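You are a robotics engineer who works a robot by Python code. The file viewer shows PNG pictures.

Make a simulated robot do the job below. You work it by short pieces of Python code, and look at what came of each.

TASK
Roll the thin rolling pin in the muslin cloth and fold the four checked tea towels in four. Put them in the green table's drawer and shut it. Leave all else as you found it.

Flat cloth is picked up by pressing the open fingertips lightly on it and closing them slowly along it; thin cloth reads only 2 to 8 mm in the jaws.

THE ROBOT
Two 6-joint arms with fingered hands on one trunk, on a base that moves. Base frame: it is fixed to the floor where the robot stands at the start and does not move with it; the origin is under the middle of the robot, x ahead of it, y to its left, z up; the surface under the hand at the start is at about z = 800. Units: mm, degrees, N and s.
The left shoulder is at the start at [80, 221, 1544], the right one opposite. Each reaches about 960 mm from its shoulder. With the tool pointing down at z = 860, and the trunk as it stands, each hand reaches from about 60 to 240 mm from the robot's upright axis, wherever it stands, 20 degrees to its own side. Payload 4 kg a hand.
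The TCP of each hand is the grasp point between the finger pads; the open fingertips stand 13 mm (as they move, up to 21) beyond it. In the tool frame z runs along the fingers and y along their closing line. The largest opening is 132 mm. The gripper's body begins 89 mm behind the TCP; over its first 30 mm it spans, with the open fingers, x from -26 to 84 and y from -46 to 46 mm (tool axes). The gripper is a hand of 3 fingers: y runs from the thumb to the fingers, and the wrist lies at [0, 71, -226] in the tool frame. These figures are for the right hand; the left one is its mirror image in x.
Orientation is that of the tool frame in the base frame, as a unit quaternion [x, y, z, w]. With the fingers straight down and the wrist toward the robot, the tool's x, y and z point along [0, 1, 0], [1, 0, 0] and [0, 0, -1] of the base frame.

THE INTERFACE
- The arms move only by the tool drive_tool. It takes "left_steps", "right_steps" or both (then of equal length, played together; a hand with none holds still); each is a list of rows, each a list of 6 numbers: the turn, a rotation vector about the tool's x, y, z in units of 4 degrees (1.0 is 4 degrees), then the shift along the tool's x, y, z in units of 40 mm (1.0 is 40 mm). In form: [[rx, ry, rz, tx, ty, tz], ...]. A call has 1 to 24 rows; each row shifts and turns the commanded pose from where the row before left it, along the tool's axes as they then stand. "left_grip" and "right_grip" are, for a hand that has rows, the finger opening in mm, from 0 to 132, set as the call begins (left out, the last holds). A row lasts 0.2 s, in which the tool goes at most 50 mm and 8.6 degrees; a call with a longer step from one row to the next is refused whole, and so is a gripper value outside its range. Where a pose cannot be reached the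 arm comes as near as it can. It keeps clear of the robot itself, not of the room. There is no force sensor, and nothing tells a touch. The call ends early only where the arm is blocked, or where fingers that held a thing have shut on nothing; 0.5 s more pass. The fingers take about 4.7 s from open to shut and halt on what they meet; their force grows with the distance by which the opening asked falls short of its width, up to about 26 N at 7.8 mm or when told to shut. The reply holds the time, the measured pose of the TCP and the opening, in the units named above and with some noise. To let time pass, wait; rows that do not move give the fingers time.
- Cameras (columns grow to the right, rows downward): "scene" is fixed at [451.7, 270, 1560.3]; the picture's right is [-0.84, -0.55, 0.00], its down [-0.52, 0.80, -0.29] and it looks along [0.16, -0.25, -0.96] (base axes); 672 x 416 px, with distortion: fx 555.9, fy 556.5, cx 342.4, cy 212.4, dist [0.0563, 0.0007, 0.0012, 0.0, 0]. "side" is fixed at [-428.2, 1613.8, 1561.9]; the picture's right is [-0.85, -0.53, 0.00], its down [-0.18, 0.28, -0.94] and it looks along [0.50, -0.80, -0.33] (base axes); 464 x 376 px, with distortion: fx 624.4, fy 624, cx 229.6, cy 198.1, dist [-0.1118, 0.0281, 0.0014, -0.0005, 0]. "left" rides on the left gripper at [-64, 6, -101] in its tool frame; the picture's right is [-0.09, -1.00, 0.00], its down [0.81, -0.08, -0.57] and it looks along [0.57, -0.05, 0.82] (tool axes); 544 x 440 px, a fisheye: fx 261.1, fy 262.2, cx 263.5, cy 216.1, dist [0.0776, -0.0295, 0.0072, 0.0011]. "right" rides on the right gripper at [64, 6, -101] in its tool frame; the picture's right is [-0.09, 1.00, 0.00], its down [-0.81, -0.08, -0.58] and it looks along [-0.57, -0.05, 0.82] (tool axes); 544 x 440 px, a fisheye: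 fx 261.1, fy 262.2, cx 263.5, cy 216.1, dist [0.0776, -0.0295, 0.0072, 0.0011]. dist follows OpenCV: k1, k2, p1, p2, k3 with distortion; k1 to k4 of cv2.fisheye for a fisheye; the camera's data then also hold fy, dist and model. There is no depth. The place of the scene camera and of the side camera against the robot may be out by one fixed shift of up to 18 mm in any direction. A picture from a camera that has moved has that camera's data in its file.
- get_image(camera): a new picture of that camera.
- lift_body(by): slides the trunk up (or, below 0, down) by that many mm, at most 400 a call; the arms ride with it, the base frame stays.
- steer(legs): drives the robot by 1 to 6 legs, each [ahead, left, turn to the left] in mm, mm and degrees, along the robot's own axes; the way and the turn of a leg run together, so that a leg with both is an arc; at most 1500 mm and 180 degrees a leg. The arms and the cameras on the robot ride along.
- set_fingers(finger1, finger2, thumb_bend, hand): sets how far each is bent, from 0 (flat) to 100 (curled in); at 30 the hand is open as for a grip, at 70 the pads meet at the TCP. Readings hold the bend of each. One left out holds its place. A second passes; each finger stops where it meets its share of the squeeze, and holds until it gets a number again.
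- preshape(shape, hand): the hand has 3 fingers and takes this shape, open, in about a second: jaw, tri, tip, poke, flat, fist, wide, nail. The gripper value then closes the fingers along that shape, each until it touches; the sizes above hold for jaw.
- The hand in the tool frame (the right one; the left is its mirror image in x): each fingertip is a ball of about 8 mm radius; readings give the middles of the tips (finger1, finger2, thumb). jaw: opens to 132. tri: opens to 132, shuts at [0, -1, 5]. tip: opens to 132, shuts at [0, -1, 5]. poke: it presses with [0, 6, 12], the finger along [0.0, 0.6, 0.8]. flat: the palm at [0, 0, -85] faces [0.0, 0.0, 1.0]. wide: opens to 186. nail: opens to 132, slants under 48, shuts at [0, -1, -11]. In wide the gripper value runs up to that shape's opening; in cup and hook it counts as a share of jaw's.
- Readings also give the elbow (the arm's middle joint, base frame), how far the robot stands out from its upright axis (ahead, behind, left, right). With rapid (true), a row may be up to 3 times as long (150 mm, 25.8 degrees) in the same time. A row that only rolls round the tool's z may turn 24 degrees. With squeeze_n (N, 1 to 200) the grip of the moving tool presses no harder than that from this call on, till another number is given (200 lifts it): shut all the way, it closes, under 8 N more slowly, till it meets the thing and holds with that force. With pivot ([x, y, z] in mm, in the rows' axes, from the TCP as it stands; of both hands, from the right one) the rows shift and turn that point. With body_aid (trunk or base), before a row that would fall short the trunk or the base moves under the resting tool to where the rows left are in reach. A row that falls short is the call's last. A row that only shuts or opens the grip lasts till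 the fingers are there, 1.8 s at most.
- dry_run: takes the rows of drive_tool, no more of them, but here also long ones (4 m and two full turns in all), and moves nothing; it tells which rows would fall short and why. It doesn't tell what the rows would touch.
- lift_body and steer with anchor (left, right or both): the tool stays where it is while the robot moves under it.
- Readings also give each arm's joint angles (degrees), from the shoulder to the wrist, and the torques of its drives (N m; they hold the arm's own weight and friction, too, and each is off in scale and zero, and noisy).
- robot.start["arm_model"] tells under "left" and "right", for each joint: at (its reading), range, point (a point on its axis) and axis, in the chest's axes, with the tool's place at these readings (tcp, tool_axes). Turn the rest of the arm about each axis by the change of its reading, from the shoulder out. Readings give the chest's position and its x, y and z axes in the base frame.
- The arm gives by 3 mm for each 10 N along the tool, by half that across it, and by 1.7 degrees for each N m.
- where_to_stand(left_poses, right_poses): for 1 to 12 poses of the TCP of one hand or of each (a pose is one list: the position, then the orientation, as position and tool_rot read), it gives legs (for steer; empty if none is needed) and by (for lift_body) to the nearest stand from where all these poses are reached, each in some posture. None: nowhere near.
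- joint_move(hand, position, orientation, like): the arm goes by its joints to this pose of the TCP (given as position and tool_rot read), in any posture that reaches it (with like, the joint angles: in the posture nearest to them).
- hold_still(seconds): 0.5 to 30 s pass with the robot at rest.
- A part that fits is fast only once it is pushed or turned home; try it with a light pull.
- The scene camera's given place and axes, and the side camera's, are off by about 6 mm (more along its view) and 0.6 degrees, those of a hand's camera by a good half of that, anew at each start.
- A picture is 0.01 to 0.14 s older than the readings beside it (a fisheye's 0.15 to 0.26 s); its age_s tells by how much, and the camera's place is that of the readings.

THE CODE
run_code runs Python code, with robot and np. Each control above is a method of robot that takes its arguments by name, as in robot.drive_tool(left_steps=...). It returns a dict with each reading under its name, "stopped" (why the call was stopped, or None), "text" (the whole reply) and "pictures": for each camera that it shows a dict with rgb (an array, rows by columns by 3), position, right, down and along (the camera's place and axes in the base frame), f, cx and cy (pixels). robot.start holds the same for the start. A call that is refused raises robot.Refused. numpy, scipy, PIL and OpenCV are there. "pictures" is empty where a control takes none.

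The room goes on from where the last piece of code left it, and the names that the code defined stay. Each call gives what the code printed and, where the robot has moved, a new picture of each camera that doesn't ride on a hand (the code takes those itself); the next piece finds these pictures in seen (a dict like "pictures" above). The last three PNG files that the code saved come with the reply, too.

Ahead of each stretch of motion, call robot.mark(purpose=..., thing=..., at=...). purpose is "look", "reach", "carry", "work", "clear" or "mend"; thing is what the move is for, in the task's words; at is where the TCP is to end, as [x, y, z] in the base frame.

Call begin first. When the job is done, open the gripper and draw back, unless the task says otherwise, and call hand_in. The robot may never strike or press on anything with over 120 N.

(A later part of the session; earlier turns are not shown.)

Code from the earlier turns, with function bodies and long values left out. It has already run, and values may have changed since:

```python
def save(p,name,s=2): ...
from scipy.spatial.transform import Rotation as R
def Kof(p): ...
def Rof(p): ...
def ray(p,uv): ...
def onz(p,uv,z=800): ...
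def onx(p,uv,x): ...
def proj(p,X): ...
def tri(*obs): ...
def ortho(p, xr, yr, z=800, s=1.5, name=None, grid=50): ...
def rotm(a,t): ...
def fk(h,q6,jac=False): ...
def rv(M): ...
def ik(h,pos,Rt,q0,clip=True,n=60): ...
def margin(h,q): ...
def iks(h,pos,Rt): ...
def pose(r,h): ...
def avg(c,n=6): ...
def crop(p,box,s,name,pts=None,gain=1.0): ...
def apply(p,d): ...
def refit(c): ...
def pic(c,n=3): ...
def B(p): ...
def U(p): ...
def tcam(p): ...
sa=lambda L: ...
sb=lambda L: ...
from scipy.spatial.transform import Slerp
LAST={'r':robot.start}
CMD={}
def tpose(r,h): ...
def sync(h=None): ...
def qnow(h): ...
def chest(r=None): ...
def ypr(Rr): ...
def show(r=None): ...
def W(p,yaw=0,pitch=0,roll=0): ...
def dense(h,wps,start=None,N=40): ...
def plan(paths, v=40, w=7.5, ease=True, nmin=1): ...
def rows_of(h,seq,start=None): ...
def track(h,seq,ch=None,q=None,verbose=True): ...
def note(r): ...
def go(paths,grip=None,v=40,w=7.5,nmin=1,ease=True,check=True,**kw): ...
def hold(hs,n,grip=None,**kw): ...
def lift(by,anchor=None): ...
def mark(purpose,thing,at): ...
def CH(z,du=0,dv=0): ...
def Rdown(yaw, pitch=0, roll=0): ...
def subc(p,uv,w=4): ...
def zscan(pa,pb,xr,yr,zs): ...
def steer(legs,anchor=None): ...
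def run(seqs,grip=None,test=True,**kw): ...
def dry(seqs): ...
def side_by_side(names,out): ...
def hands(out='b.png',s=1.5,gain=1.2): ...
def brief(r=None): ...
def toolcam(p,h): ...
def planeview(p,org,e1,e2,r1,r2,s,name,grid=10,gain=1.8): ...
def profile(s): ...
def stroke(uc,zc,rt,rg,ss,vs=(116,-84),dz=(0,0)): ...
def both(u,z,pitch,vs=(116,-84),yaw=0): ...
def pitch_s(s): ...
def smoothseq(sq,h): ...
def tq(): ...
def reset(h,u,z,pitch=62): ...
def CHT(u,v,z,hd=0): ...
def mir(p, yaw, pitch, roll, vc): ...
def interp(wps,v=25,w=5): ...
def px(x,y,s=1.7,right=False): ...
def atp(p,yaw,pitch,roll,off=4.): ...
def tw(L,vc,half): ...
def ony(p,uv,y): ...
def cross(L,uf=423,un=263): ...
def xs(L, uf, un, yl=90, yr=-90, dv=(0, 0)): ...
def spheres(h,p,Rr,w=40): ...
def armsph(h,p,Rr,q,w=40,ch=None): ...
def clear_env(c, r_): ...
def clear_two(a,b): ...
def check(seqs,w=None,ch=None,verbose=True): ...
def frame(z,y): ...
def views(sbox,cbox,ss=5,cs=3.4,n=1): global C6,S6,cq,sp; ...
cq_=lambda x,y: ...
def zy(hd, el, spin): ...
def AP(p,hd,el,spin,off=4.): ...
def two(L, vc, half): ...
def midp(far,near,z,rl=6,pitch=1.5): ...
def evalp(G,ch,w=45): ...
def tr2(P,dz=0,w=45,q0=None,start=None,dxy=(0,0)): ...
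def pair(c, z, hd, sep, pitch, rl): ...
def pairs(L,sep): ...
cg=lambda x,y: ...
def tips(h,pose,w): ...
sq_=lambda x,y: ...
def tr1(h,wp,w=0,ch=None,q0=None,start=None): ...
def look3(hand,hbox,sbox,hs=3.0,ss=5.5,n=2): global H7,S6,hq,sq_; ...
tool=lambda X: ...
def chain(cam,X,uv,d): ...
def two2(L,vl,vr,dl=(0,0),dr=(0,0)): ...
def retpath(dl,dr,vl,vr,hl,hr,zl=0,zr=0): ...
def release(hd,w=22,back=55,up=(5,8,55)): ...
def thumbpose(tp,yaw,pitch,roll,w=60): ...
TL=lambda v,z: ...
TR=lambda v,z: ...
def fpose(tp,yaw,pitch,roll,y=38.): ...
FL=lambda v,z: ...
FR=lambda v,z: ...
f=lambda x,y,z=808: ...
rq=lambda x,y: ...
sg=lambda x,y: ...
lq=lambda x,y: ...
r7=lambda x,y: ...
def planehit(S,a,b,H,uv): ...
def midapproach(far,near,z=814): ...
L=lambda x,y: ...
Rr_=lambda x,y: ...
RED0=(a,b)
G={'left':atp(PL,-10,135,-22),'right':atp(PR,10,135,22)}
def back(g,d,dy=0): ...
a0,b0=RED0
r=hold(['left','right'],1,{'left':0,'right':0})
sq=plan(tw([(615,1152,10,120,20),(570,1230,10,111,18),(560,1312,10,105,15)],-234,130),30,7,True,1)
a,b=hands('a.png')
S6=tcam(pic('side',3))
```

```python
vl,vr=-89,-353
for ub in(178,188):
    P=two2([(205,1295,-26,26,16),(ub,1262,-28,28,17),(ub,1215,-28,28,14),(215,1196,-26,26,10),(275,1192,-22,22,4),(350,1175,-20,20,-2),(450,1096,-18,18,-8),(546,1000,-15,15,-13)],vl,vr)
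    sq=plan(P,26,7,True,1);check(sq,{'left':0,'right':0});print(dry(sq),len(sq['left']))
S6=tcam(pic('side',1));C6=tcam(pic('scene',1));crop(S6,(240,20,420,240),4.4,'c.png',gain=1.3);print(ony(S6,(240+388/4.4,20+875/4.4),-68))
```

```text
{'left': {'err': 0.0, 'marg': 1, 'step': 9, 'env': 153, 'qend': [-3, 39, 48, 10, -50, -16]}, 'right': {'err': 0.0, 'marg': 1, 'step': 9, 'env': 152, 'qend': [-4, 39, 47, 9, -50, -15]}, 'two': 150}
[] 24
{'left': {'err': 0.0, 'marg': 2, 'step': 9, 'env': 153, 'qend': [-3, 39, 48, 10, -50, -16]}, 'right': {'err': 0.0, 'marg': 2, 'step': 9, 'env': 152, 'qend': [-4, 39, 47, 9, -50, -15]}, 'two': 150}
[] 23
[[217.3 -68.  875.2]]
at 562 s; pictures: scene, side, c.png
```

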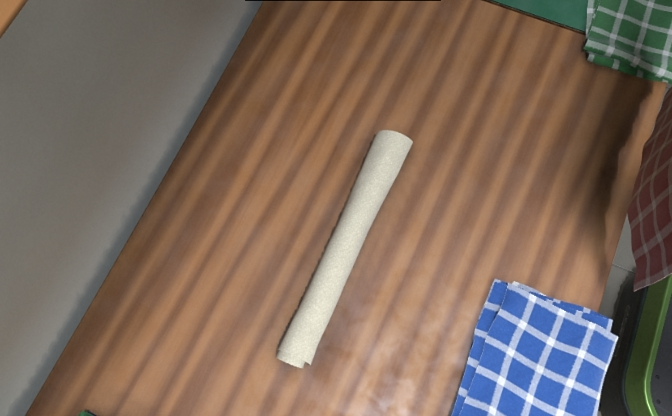

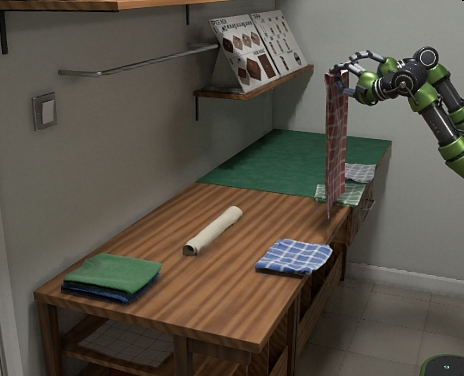

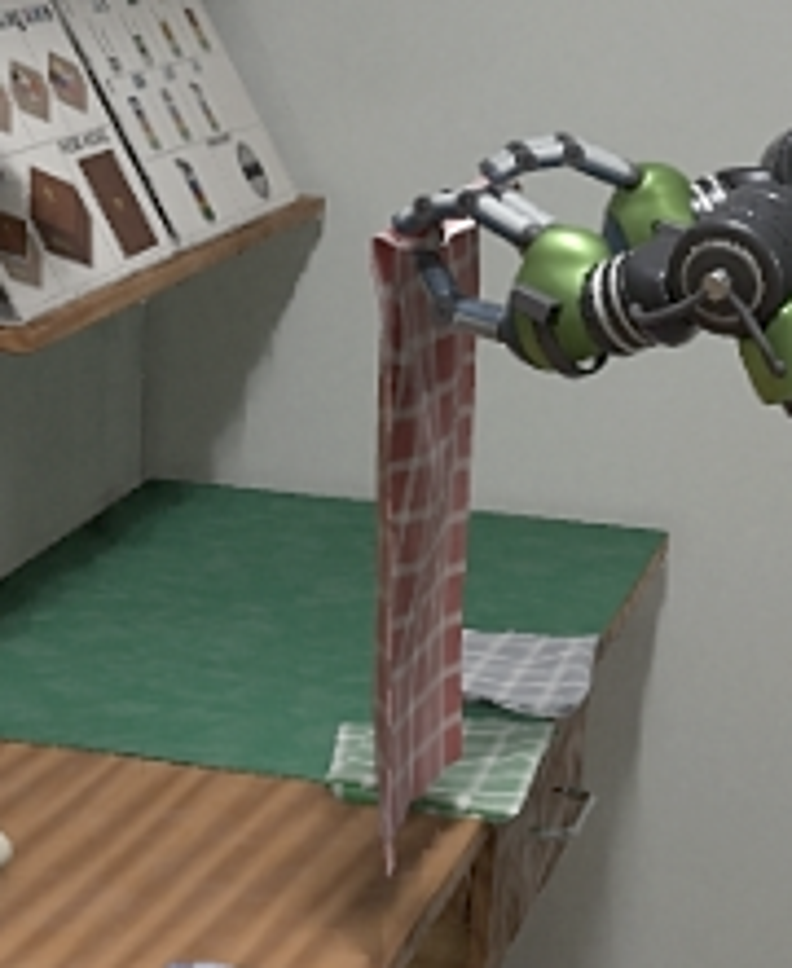

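```python
ub=186
P=two2([(205,1295,-26,26,16),(ub,1262,-28,28,17),(ub,1215,-28,28,14),(215,1196,-26,26,10),(275,1192,-22,22,4),(350,1175,-20,20,-2),(450,1096,-18,18,-8),(548,1000,-15,15,-13)],vl,vr)
sq=plan(P,25,7,True,1)
mark('work','red checked tea towel',P['left'][-1][0])
run(sq)
C6=tcam(pic('scene',3));ortho(C6,(180,620),(-480,20),803,2,'a.png')
S6=tcam(pic('side',3));crop(S6,(190,90,380,270),5,'c.png',gain=1.3);hands()
```

```text
at 568 s; pictures: scene, side, a.png, c.png, b.png
```

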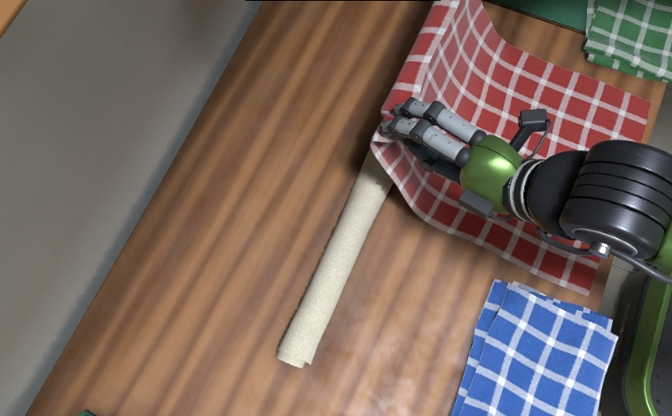

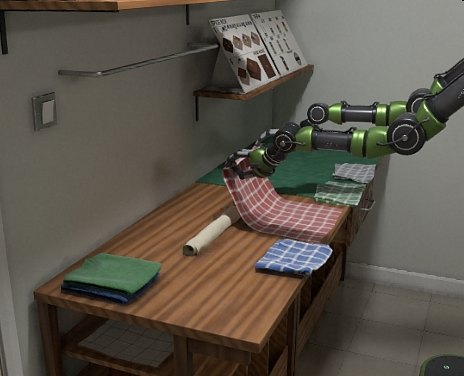

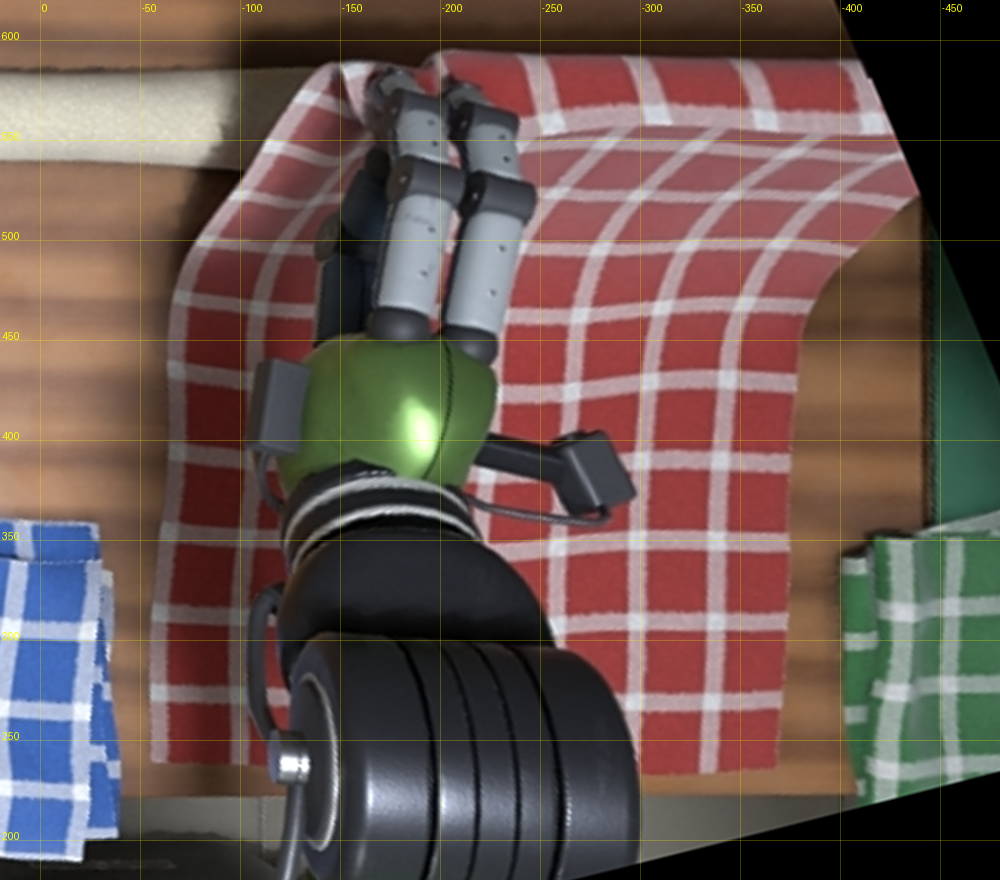

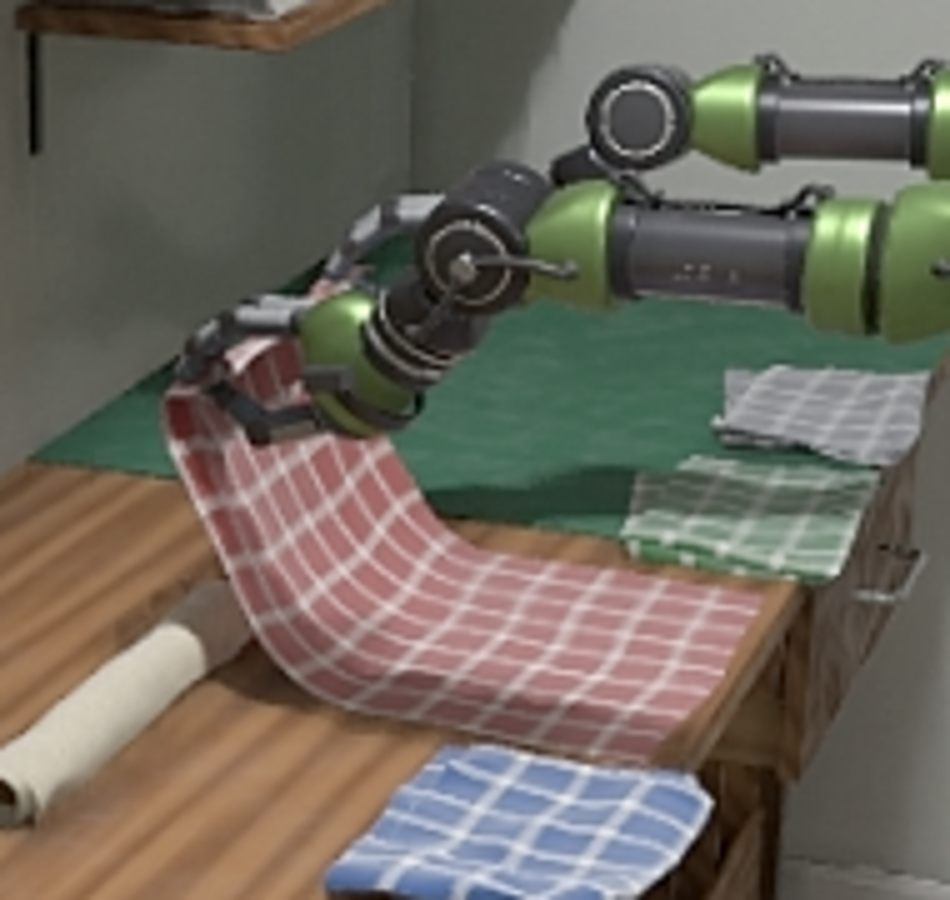

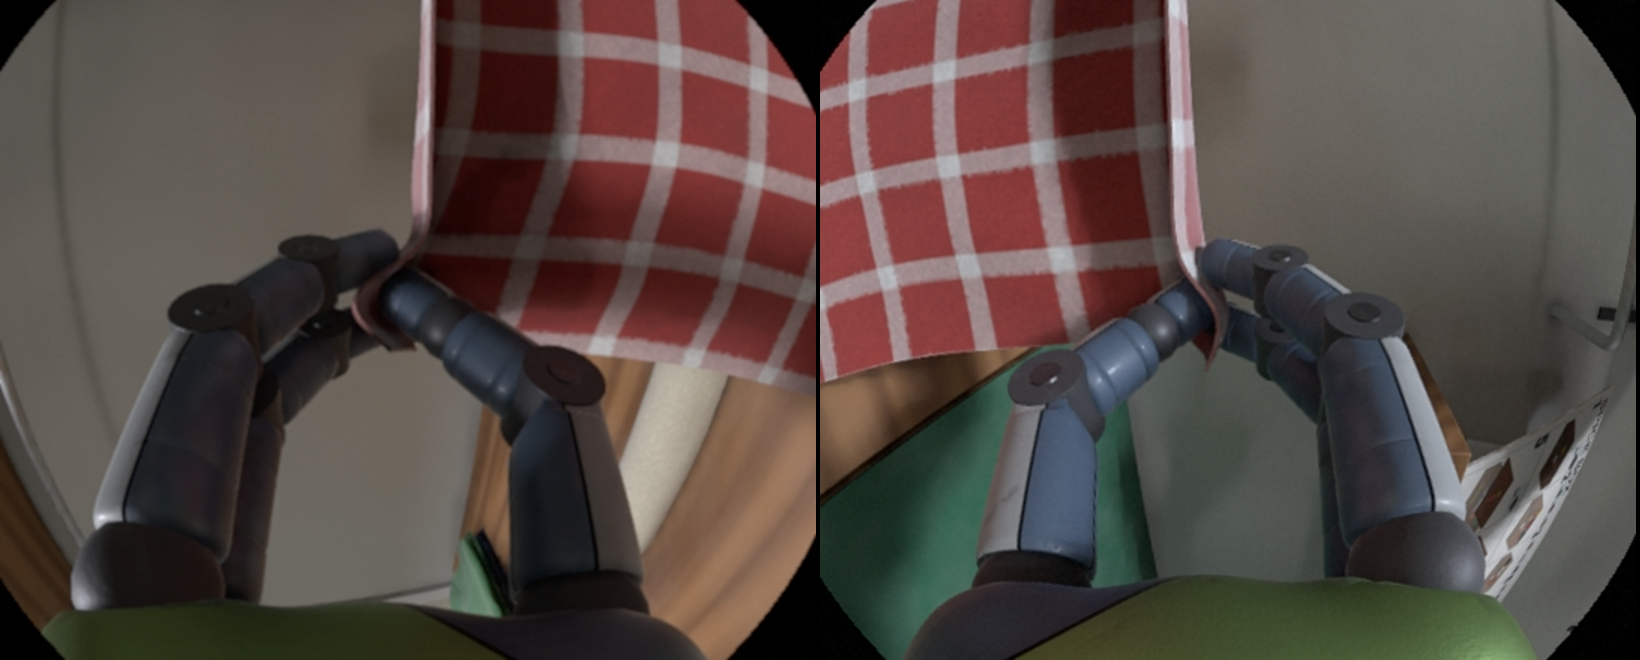

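```python
Lp=[(505,974,-17,-87,-352),(445,950,-22,-85,-350),(388,926,-27,-83,-348),(343,898,-34,-81,-346),(304,864,-41,-80,-345),(281,840,-46,-80,-345),(269,825,-49,-80,-345)]
P={'left':[AP((u,a_,z),-15,e,0) for u,z,e,a_,b_ in Lp],'right':[AP((u-3,b_,z),15,e,0) for u,z,e,a_,b_ in Lp]}
sq=plan(P,26,7,True,1);check(sq,{'left':0,'right':0})
mark('work','red checked tea towel',P['left'][-1][0])
run(sq)
C6=tcam(pic('scene',3));ortho(C6,(180,620),(-480,20),803,2,'a.png')
S6=tcam(pic('side',3));crop(S6,(210,130,380,270),6,'c.png',gain=1.3);hands()
```

```text
{'left': {'err': 0.2, 'marg': 26, 'step': 5, 'env': 10, 'qend': [-6, 9, 81, 0, -89, -9]}, 'right': {'err': 0.1, 'marg': 26, 'step': 6, 'env': 10, 'qend': [-10, 9, 81, 0, -89, -5]}, 'two': 132}
at 571 s; pictures: scene, side, a.png, c.png, b.png
```

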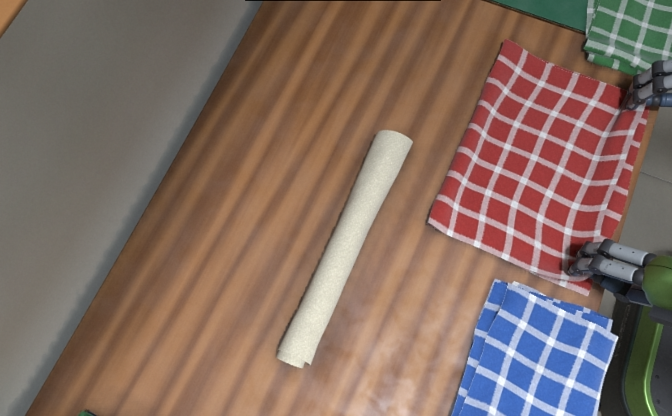

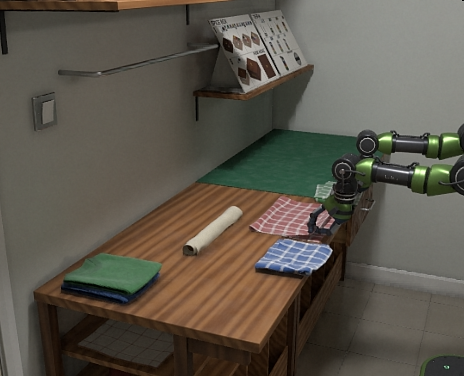

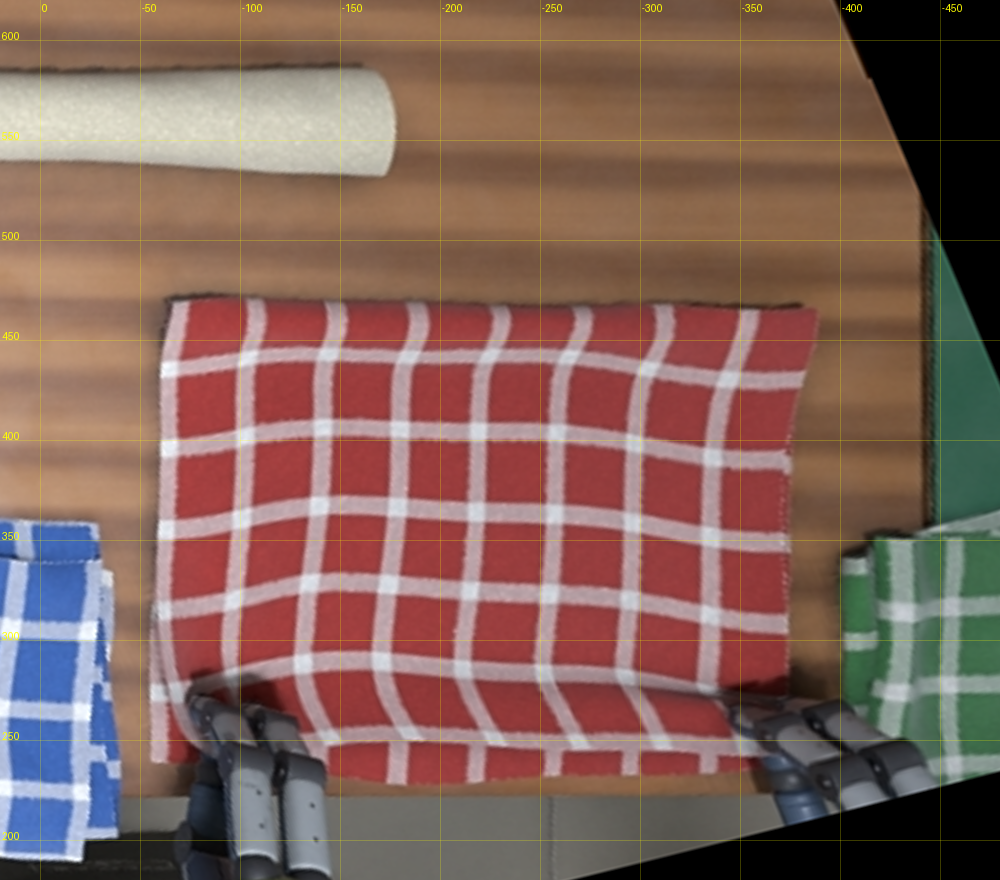

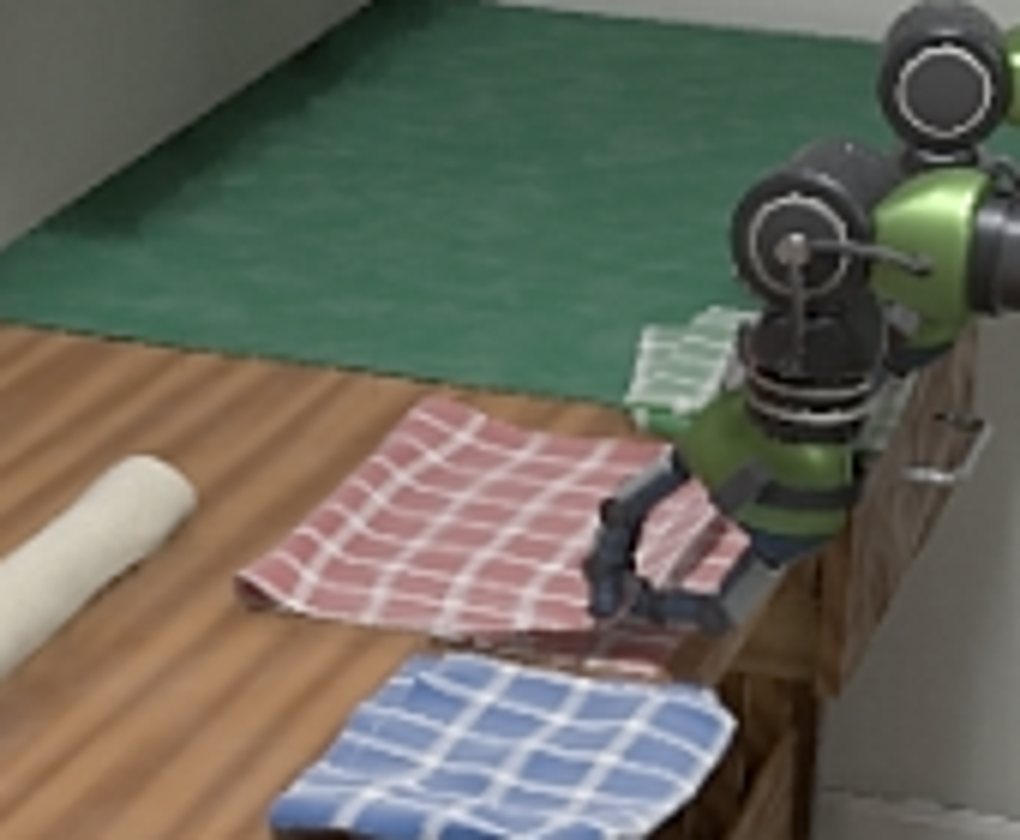

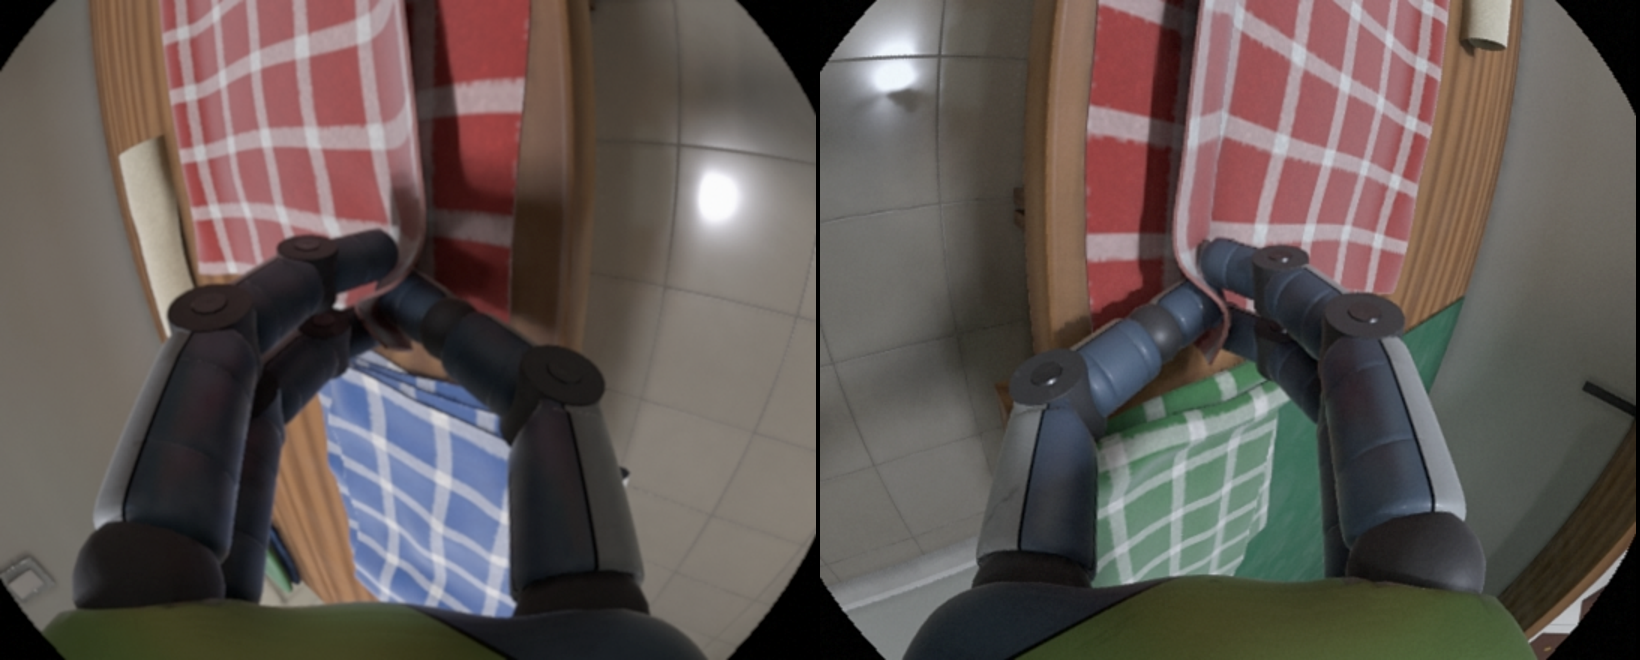

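```python
mark('clear','red checked tea towel',CMD['left'][0]+np.array([-74,10,55]))
release({'left':-8,'right':8})
C6=tcam(pic('scene',3));ortho(C6,(180,620),(-480,20),803,2,'a.png')
S6=tcam(pic('side',3));crop(S6,(210,130,380,270),6,'c.png',gain=1.3)
print(CMD['left'][0],CMD['right'][0],chest()[0])
```

```text
{'left': {'err': 0.2, 'marg': 15, 'step': 4, 'env': 4, 'qend': [-6, -3, 104, 0, -100, -9]}, 'right': {'err': 0.2, 'marg': 15, 'step': 4, 'env': 4, 'qend': [-11, -3, 103, 0, -100, -4]}, 'two': 132}
[192.2 -68.9 883. ] [ 189.2 -356.1  883. ] [-335.8 -226.4 1448.9]
at 574 s; pictures: scene, side, a.png, c.png
```

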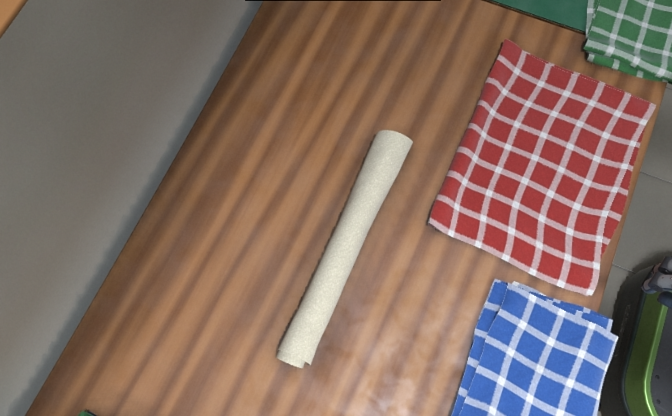

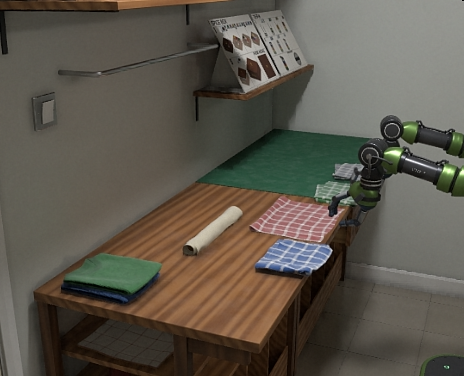

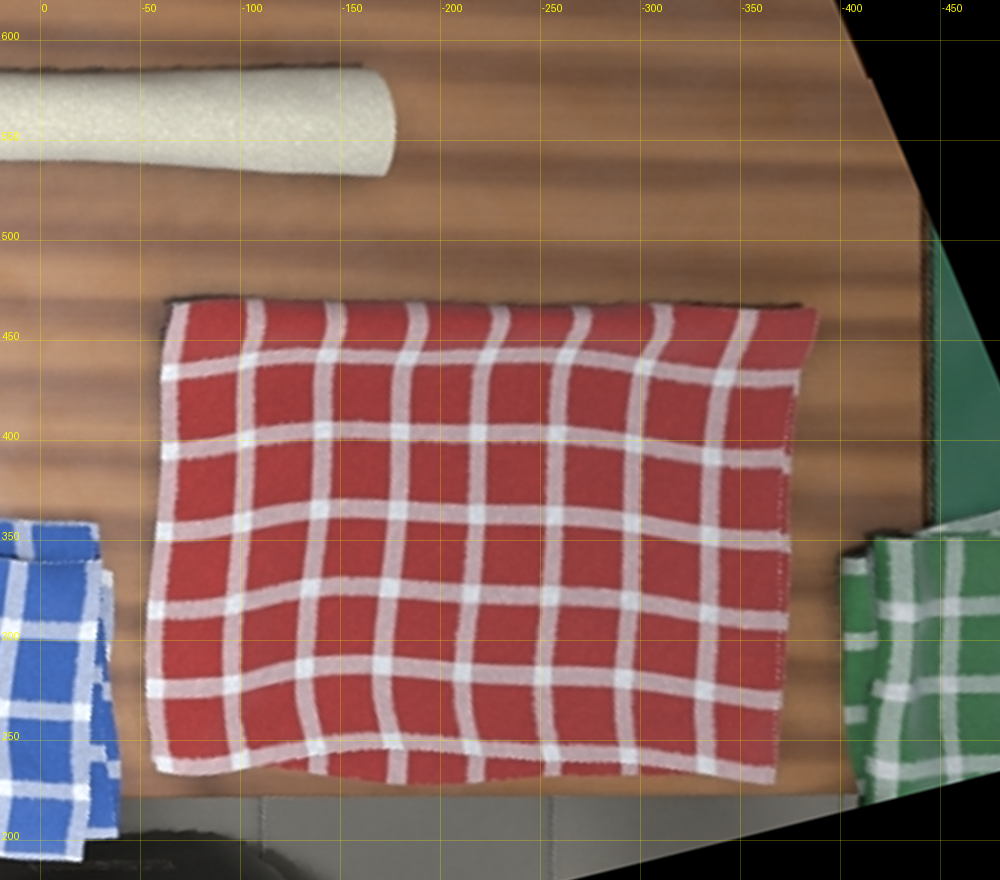

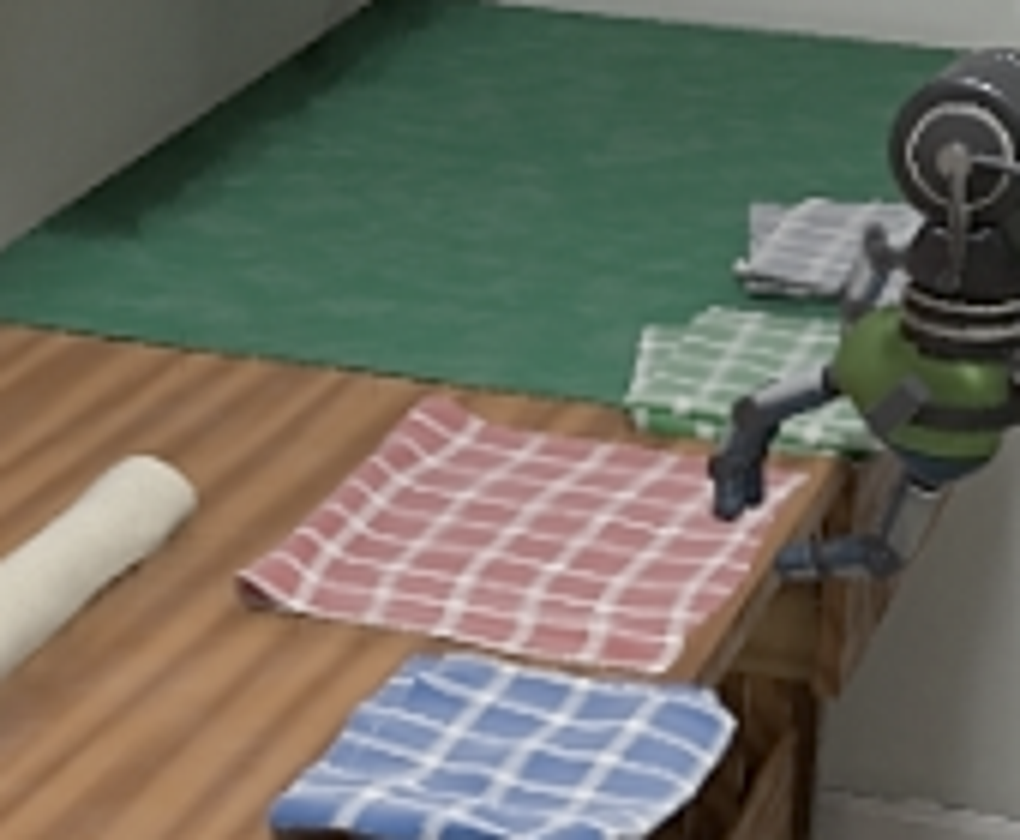

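```python
far=(440,-219);near=(275,-206)
mark('reach','red checked tea towel',(*far,814))
steer([[272,12,0]]);print(chest()[0])
G,sq=midapproach(far,near);check(sq,{'left':66,'right':66});print(dry(sq),len(sq['left']))
for h in G:print(tips(h,G[h],66))
```

```text
[ -67.4 -214.9 1448.9]
{'left': {'err': 0.2, 'marg': 2, 'step': 5, 'env': -1, 'qend': [-33, 27, 54, -32, -104, -65]}, 'right': {'err': 0.2, 'marg': 11, 'step': 11, 'env': -1, 'qend': [-35, -13, 104, 29, -64, 120]}, 'two': -4}
[] 20
[[ 448. -261.  809.]
 [ 424. -259.  811.]
 [ 443. -178.  809.]
 [ 446. -167.  833.]
 [ 449. -156.  857.]]
[[ 284. -248.  811.]
 [ 260. -246.  809.]
 [ 279. -165.  809.]
 [ 277. -154.  833.]
 [ 276. -142.  857.]]
at 577 s; pictures: scene, side
```

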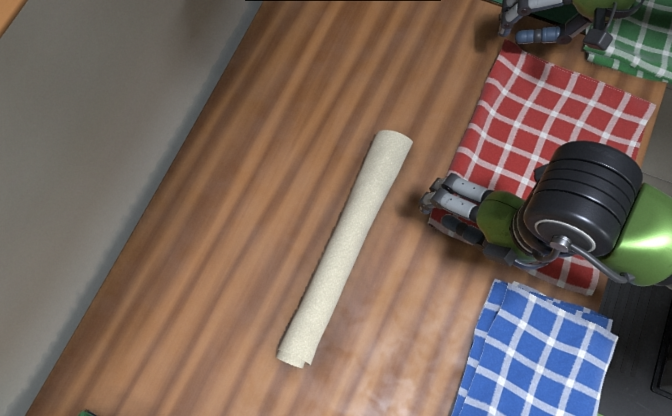

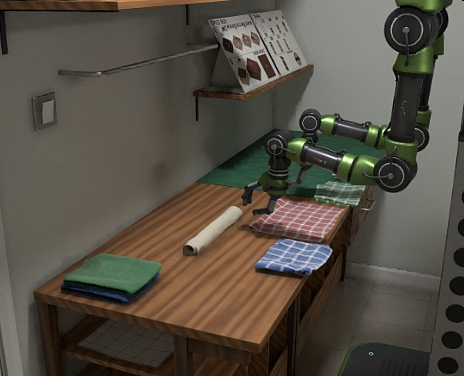

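```python
def midapproach2(far,near,z=814,hd=-90,rl=5.5):
    mk=lambda z,p,r:{'left':W((*far,z),hd,p,-r),'right':W((*near,z),hd,p,r)}
    G=mk(z,1.5,rl);Gh=mk(836,3,rl+.5)
    P={'left':[W((far[0]+12,far[1]+105,882),-38,36,0),W((far[0]+12,far[1]+36,866),-70,18,-4),Gh['left']],
       'right':[W((near[0]+95,near[1]-115,880),-22,36,0),W((near[0]+8,near[1]-52,865),-70,12,5),Gh['right']]}
    a=plan(P,36,8,True,1)
    b={h:[(Gh[h][0]+(G[h][0]-Gh[h][0])*t,Slerp([0,1],R.from_matrix([Gh[h][1],G[h][1]]))(t).as_matrix()) for t in(.45,.8,1)] for h in G}
    return G,{h:a[h]+b[h] for h in G}
for hd,nr in((-90,(275,-206)),(-88,(275,-207)),(-90,(272,-209)),(-88,(272,-209))):
    G,sq=midapproach2(far,nr,hd=hd);print(hd,nr);check(sq,{'left':66,'right':66})
```

```text
-90 (275, -206)
{'left': {'err': 0.3, 'marg': 2, 'step': 6, 'env': -1, 'qend': [-33, 27, 53, -30, -105, -61]}, 'right': {'err': 0.2, 'marg': 11, 'step': 11, 'env': -1, 'qend': [-34, -13, 103, 31, -66, 115]}, 'two': -2}
-88 (275, -207)
{'left': {'err': 0.3, 'marg': 2, 'step': 6, 'env': -1, 'qend': [-32, 28, 52, -29, -106, -59]}, 'right': {'err': 0.2, 'marg': 11, 'step': 11, 'env': -1, 'qend': [-34, -13, 103, 32, -68, 113]}, 'two': -1}
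-90 (272, -209)
{'left': {'err': 0.3, 'marg': 2, 'step': 6, 'env': -1, 'qend': [-33, 27, 53, -30, -105, -61]}, 'right': {'err': 0.2, 'marg': 11, 'step': 11, 'env': -1, 'qend': [-34, -14, 104, 31, -66, 115]}, 'two': 2}
-88 (272, -209)
{'left': {'err': 0.3, 'marg': 2, 'step': 6, 'env': -1, 'qend': [-32, 28, 52, -29, -106, -59]}, 'right': {'err': 0.2, 'marg': 11, 'step': 11, 'env': -1, 'qend': [-34, -13, 104, 32, -68, 113]}, 'two': 3}
at 577 s; pictures: none, as the robot has not moved
```

```python
def midapproach2(far,near,z=814,hd=-90,rl=5.5,rr=5.5,pr=1.5):
    mk=lambda z,dp,dr:{'left':W((*far,z),hd,1.5+dp,-rl-dr),'right':W((*near,z),hd,pr+dp,rr+dr)}
    G=mk(z,0,0);Gh=mk(836,1.5,.5)
    P={'left':[W((far[0]+12,far[1]+105,882),-38,36,0),W((far[0]+12,far[1]+36,866),-70,18,-4),Gh['left']],
       'right':[W((near[0]+95,near[1]-115,880),-22,36,0),W((near[0]+8,near[1]-52,865),-70,12,5),Gh['right']]}
    a=plan(P,36,8,True,1)
    b={h:[(Gh[h][0]+(G[h][0]-Gh[h][0])*t,Slerp([0,1],R.from_matrix([Gh[h][1],G[h][1]]))(t).as_matrix()) for t in(.45,.8,1)] for h in G}
    return G,{h:a[h]+b[h] for h in G}
for rr,pr in((5.5,0),(7.5,1.5),(7,0.5),(4,.5)):
    G,sq=midapproach2(far,(273,-208),hd=-89,rr=rr,pr=pr);print(rr,pr,tips('right',G['right'],66)[:3,2]);check(sq,{'left':66,'right':66})
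```

```text
5.5 0 [810. 808. 810.]
{'left': {'err': 0.2, 'marg': 2, 'step': 6, 'env': -1, 'qend': [-32, 28, 53, -30, -106, -60]}, 'right': {'err': 0.2, 'marg': 11, 'step': 11, 'env': -2, 'qend': [-33, -14, 104, 34, -66, 113]}, 'two': 6}
7.5 1.5 [812. 809. 809.]
{'left': {'err': 0.2, 'marg': 2, 'step': 6, 'env': -1, 'qend': [-32, 28, 53, -30, -106, -60]}, 'right': {'err': 0.2, 'marg': 11, 'step': 11, 'env': -1, 'qend': [-35, -14, 104, 31, -65, 114]}, 'two': 7}
7 0.5 [811. 808. 810.]
{'left': {'err': 0.2, 'marg': 2, 'step': 6, 'env': -1, 'qend': [-32, 28, 53, -30, -106, -60]}, 'right': {'err': 0.2, 'marg': 11, 'step': 11, 'env': -2, 'qend': [-34, -14, 104, 32, -65, 113]}, 'two': 8}
4 0.5 [810. 809. 810.]
{'left': {'err': 0.2, 'marg': 2, 'step': 6, 'env': -1, 'qend': [-32, 28, 53, -30, -106, -60]}, 'right': {'err': 0.2, 'marg': 11, 'step': 11, 'env': -1, 'qend': [-33, -13, 103, 34, -68, 113]}, 'two': 0}
at 577 s; pictures: none, as the robot has not moved
```

```python
near=(273,-208)
G,sq=midapproach2(far,near,hd=-89,rr=6.5,pr=1.0);check(sq,{'left':66,'right':66})
r=run(sq,{'left':66,'right':66})
print([ (h,tpose(r,h)[0],r[h+'_width']) for h in('left','right')])
hands('a.png')
mark('work','red checked tea towel',(*far,874))
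r=hold(['left','right'],1,{'left':0,'right':0})
print(r['left_width'],r['right_width'])
r=hold(['left','right'],2)
print(r['left_width'],r['right_width'])
hands()
```

```text
{'left': {'err': 0.2, 'marg': 2, 'step': 6, 'env': -1, 'qend': [-32, 28, 53, -30, -106, -60]}, 'right': {'err': 0.2, 'marg': 11, 'step': 11, 'env': -2, 'qend': [-34, -14, 104, 32, -66, 113]}, 'two': 5}
[('left', array([ 442.3, -220.1,  815.6]), 65.6), ('right', array([ 275.8, -208.1,  816.1]), 65.3)]
10.5 9.5
10.4 7.7
at 586 s; pictures: scene, side, a.png, b.png
```

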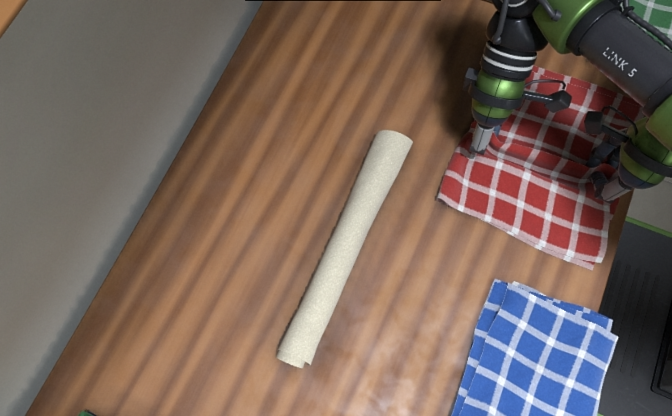

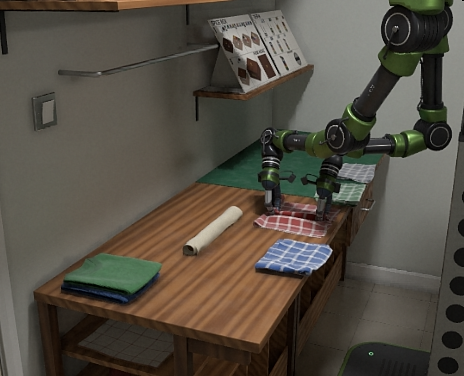

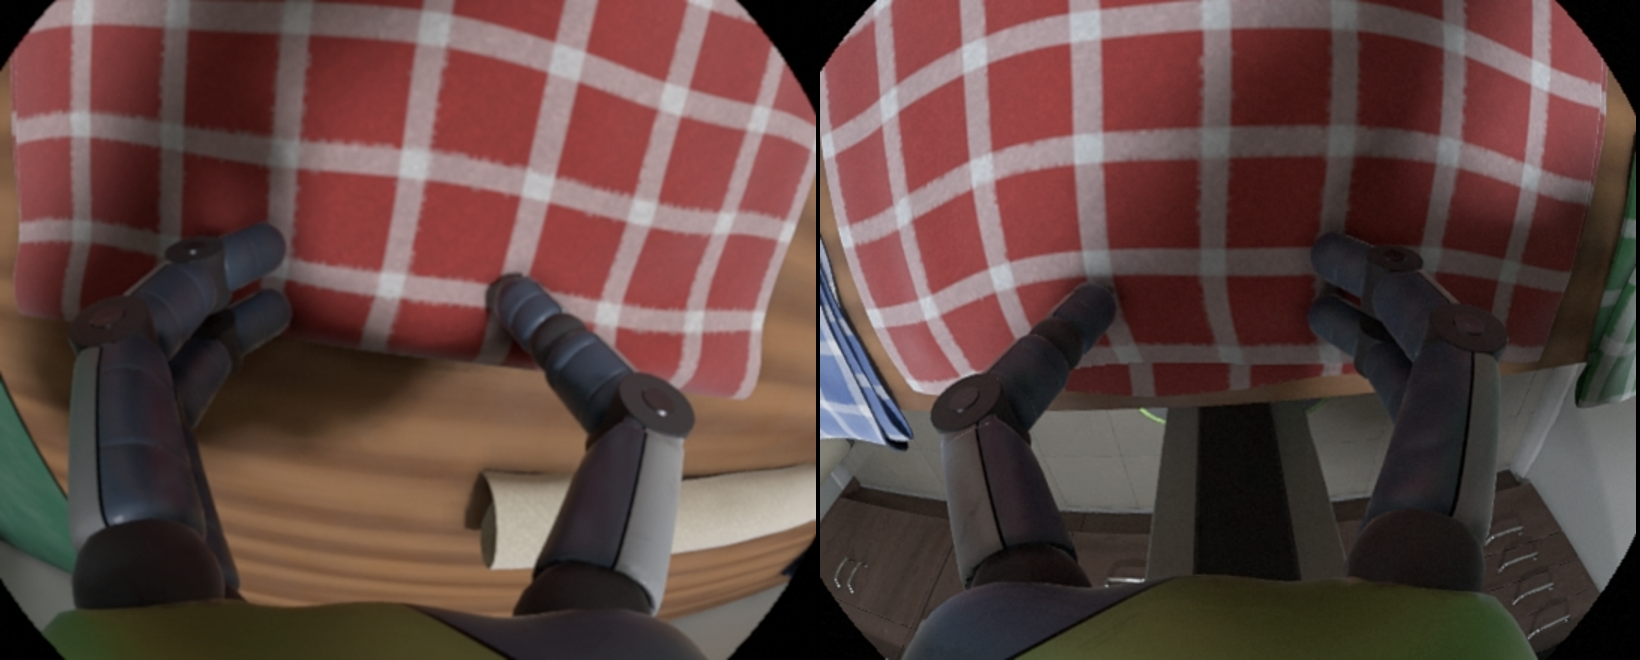

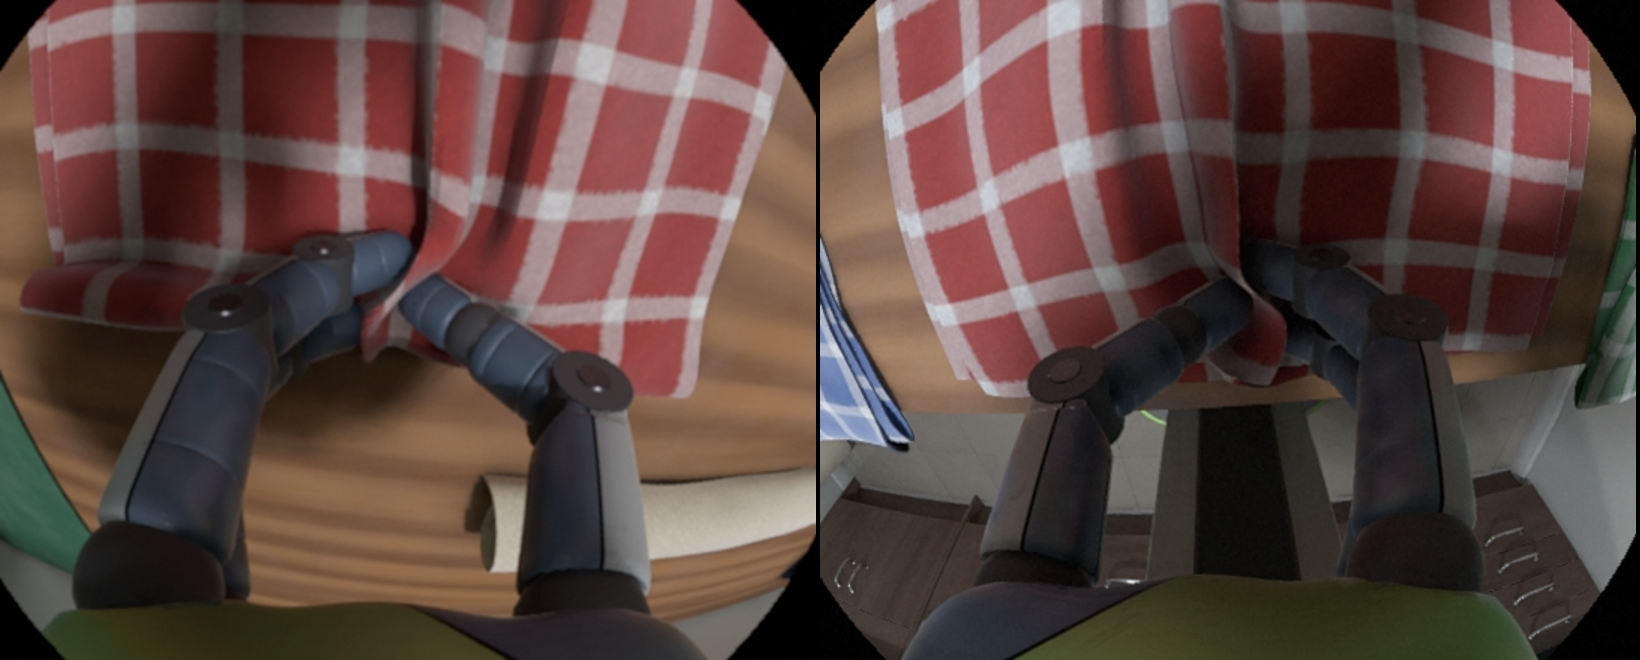

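```python
r=lift(60);print(r['left_width'],r['right_width'])
hands();S6=tcam(pic('side',3));crop(S6,(210,130,380,270),6,'c.png',gain=1.3)
```

```text
8.8 6.5
at 587 s; pictures: scene, side, b.png, c.png
```

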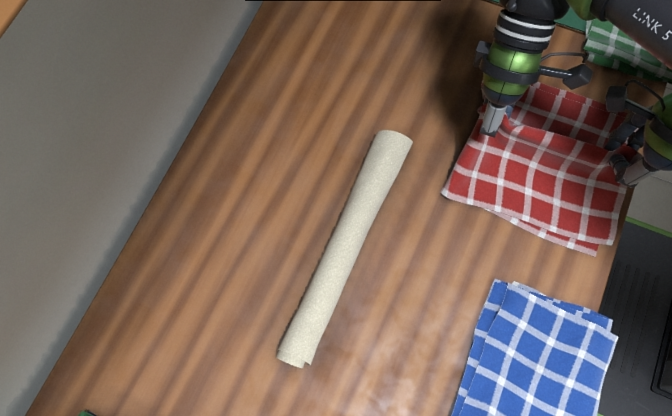

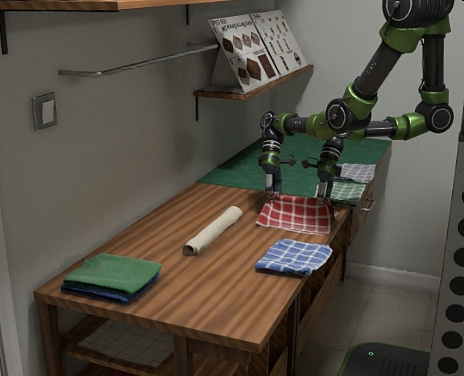

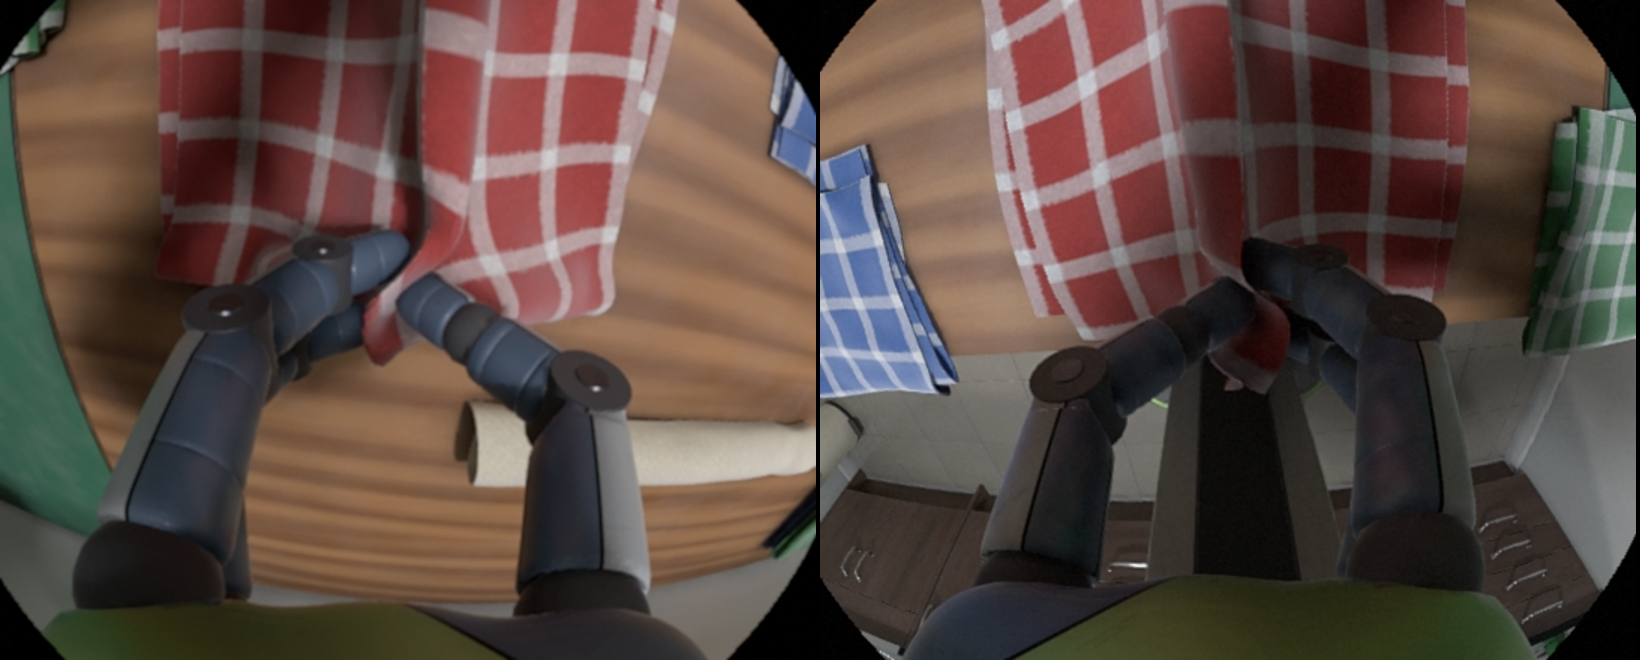

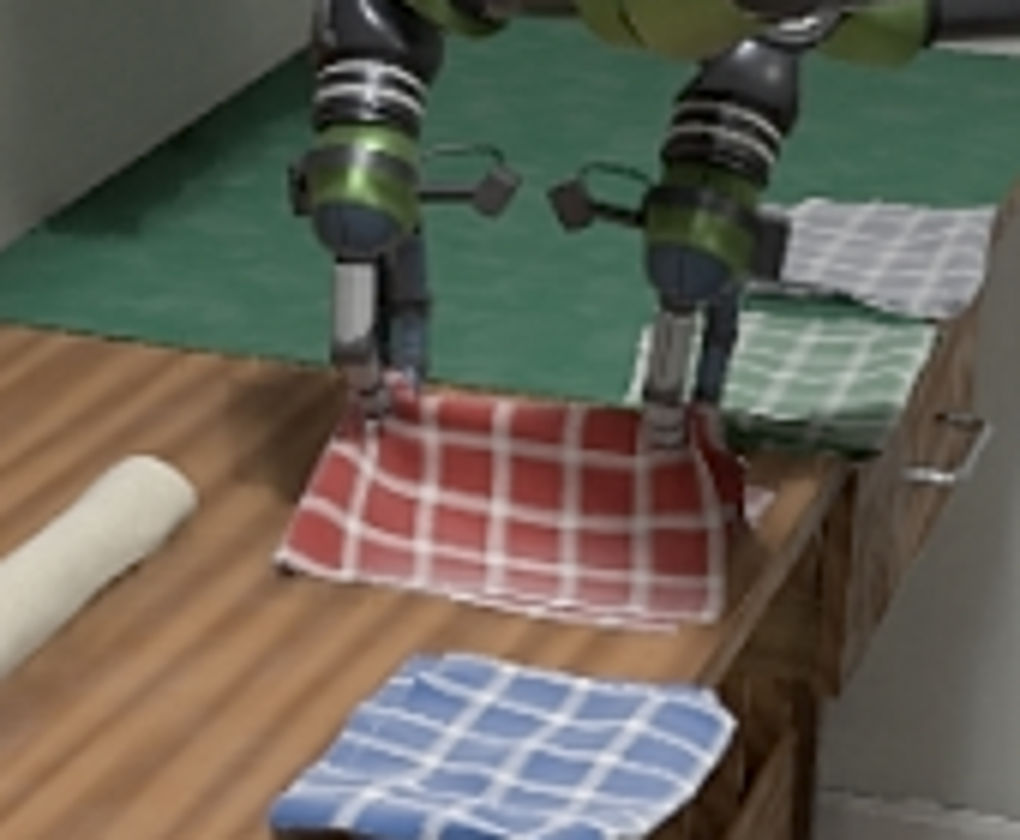

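```python
mark('carry','red checked tea towel',(435,-130,1000))
r=lift(76);print(r['left_width'],r['right_width'],chest()[0])
hands();S6=tcam(pic('side',3));crop(S6,(210,130,380,270),6,'c.png',gain=1.3)
v=-213
P=pairs([(320,v,1005,-76,22,8),(360,v,1012,-40,40,10),(435,v,1010,0,50,10)],168)
sq=plan(P,30,7,True,1);check(sq,{'left':8,'right':7});print(dry(sq),len(sq['left']))
print([round(float(np.linalg.norm((a[0]+4*a[1][:,2])-(b[0]+4*b[1][:,2])))) for a,b in zip(sq['left'],sq['right'])])
```

```text
8.8 6.5 [ -63.3 -215.6 1585.1]
{'left': {'err': 0.3, 'marg': 0, 'step': 12, 'env': 147, 'qend': [-18, -11, 107, 4, -85, 11]}, 'right': {'err': 0.0, 'marg': 24, 'step': 11, 'env': 147, 'qend': [-19, -11, 107, 4, -85, 12]}, 'two': 10}
[] 17
[167, 166, 166, 168, 170, 170, 170, 169, 169, 168, 167, 166, 165, 165, 166, 167, 168]
at 589 s; pictures: scene, side, b.png, c.png
```

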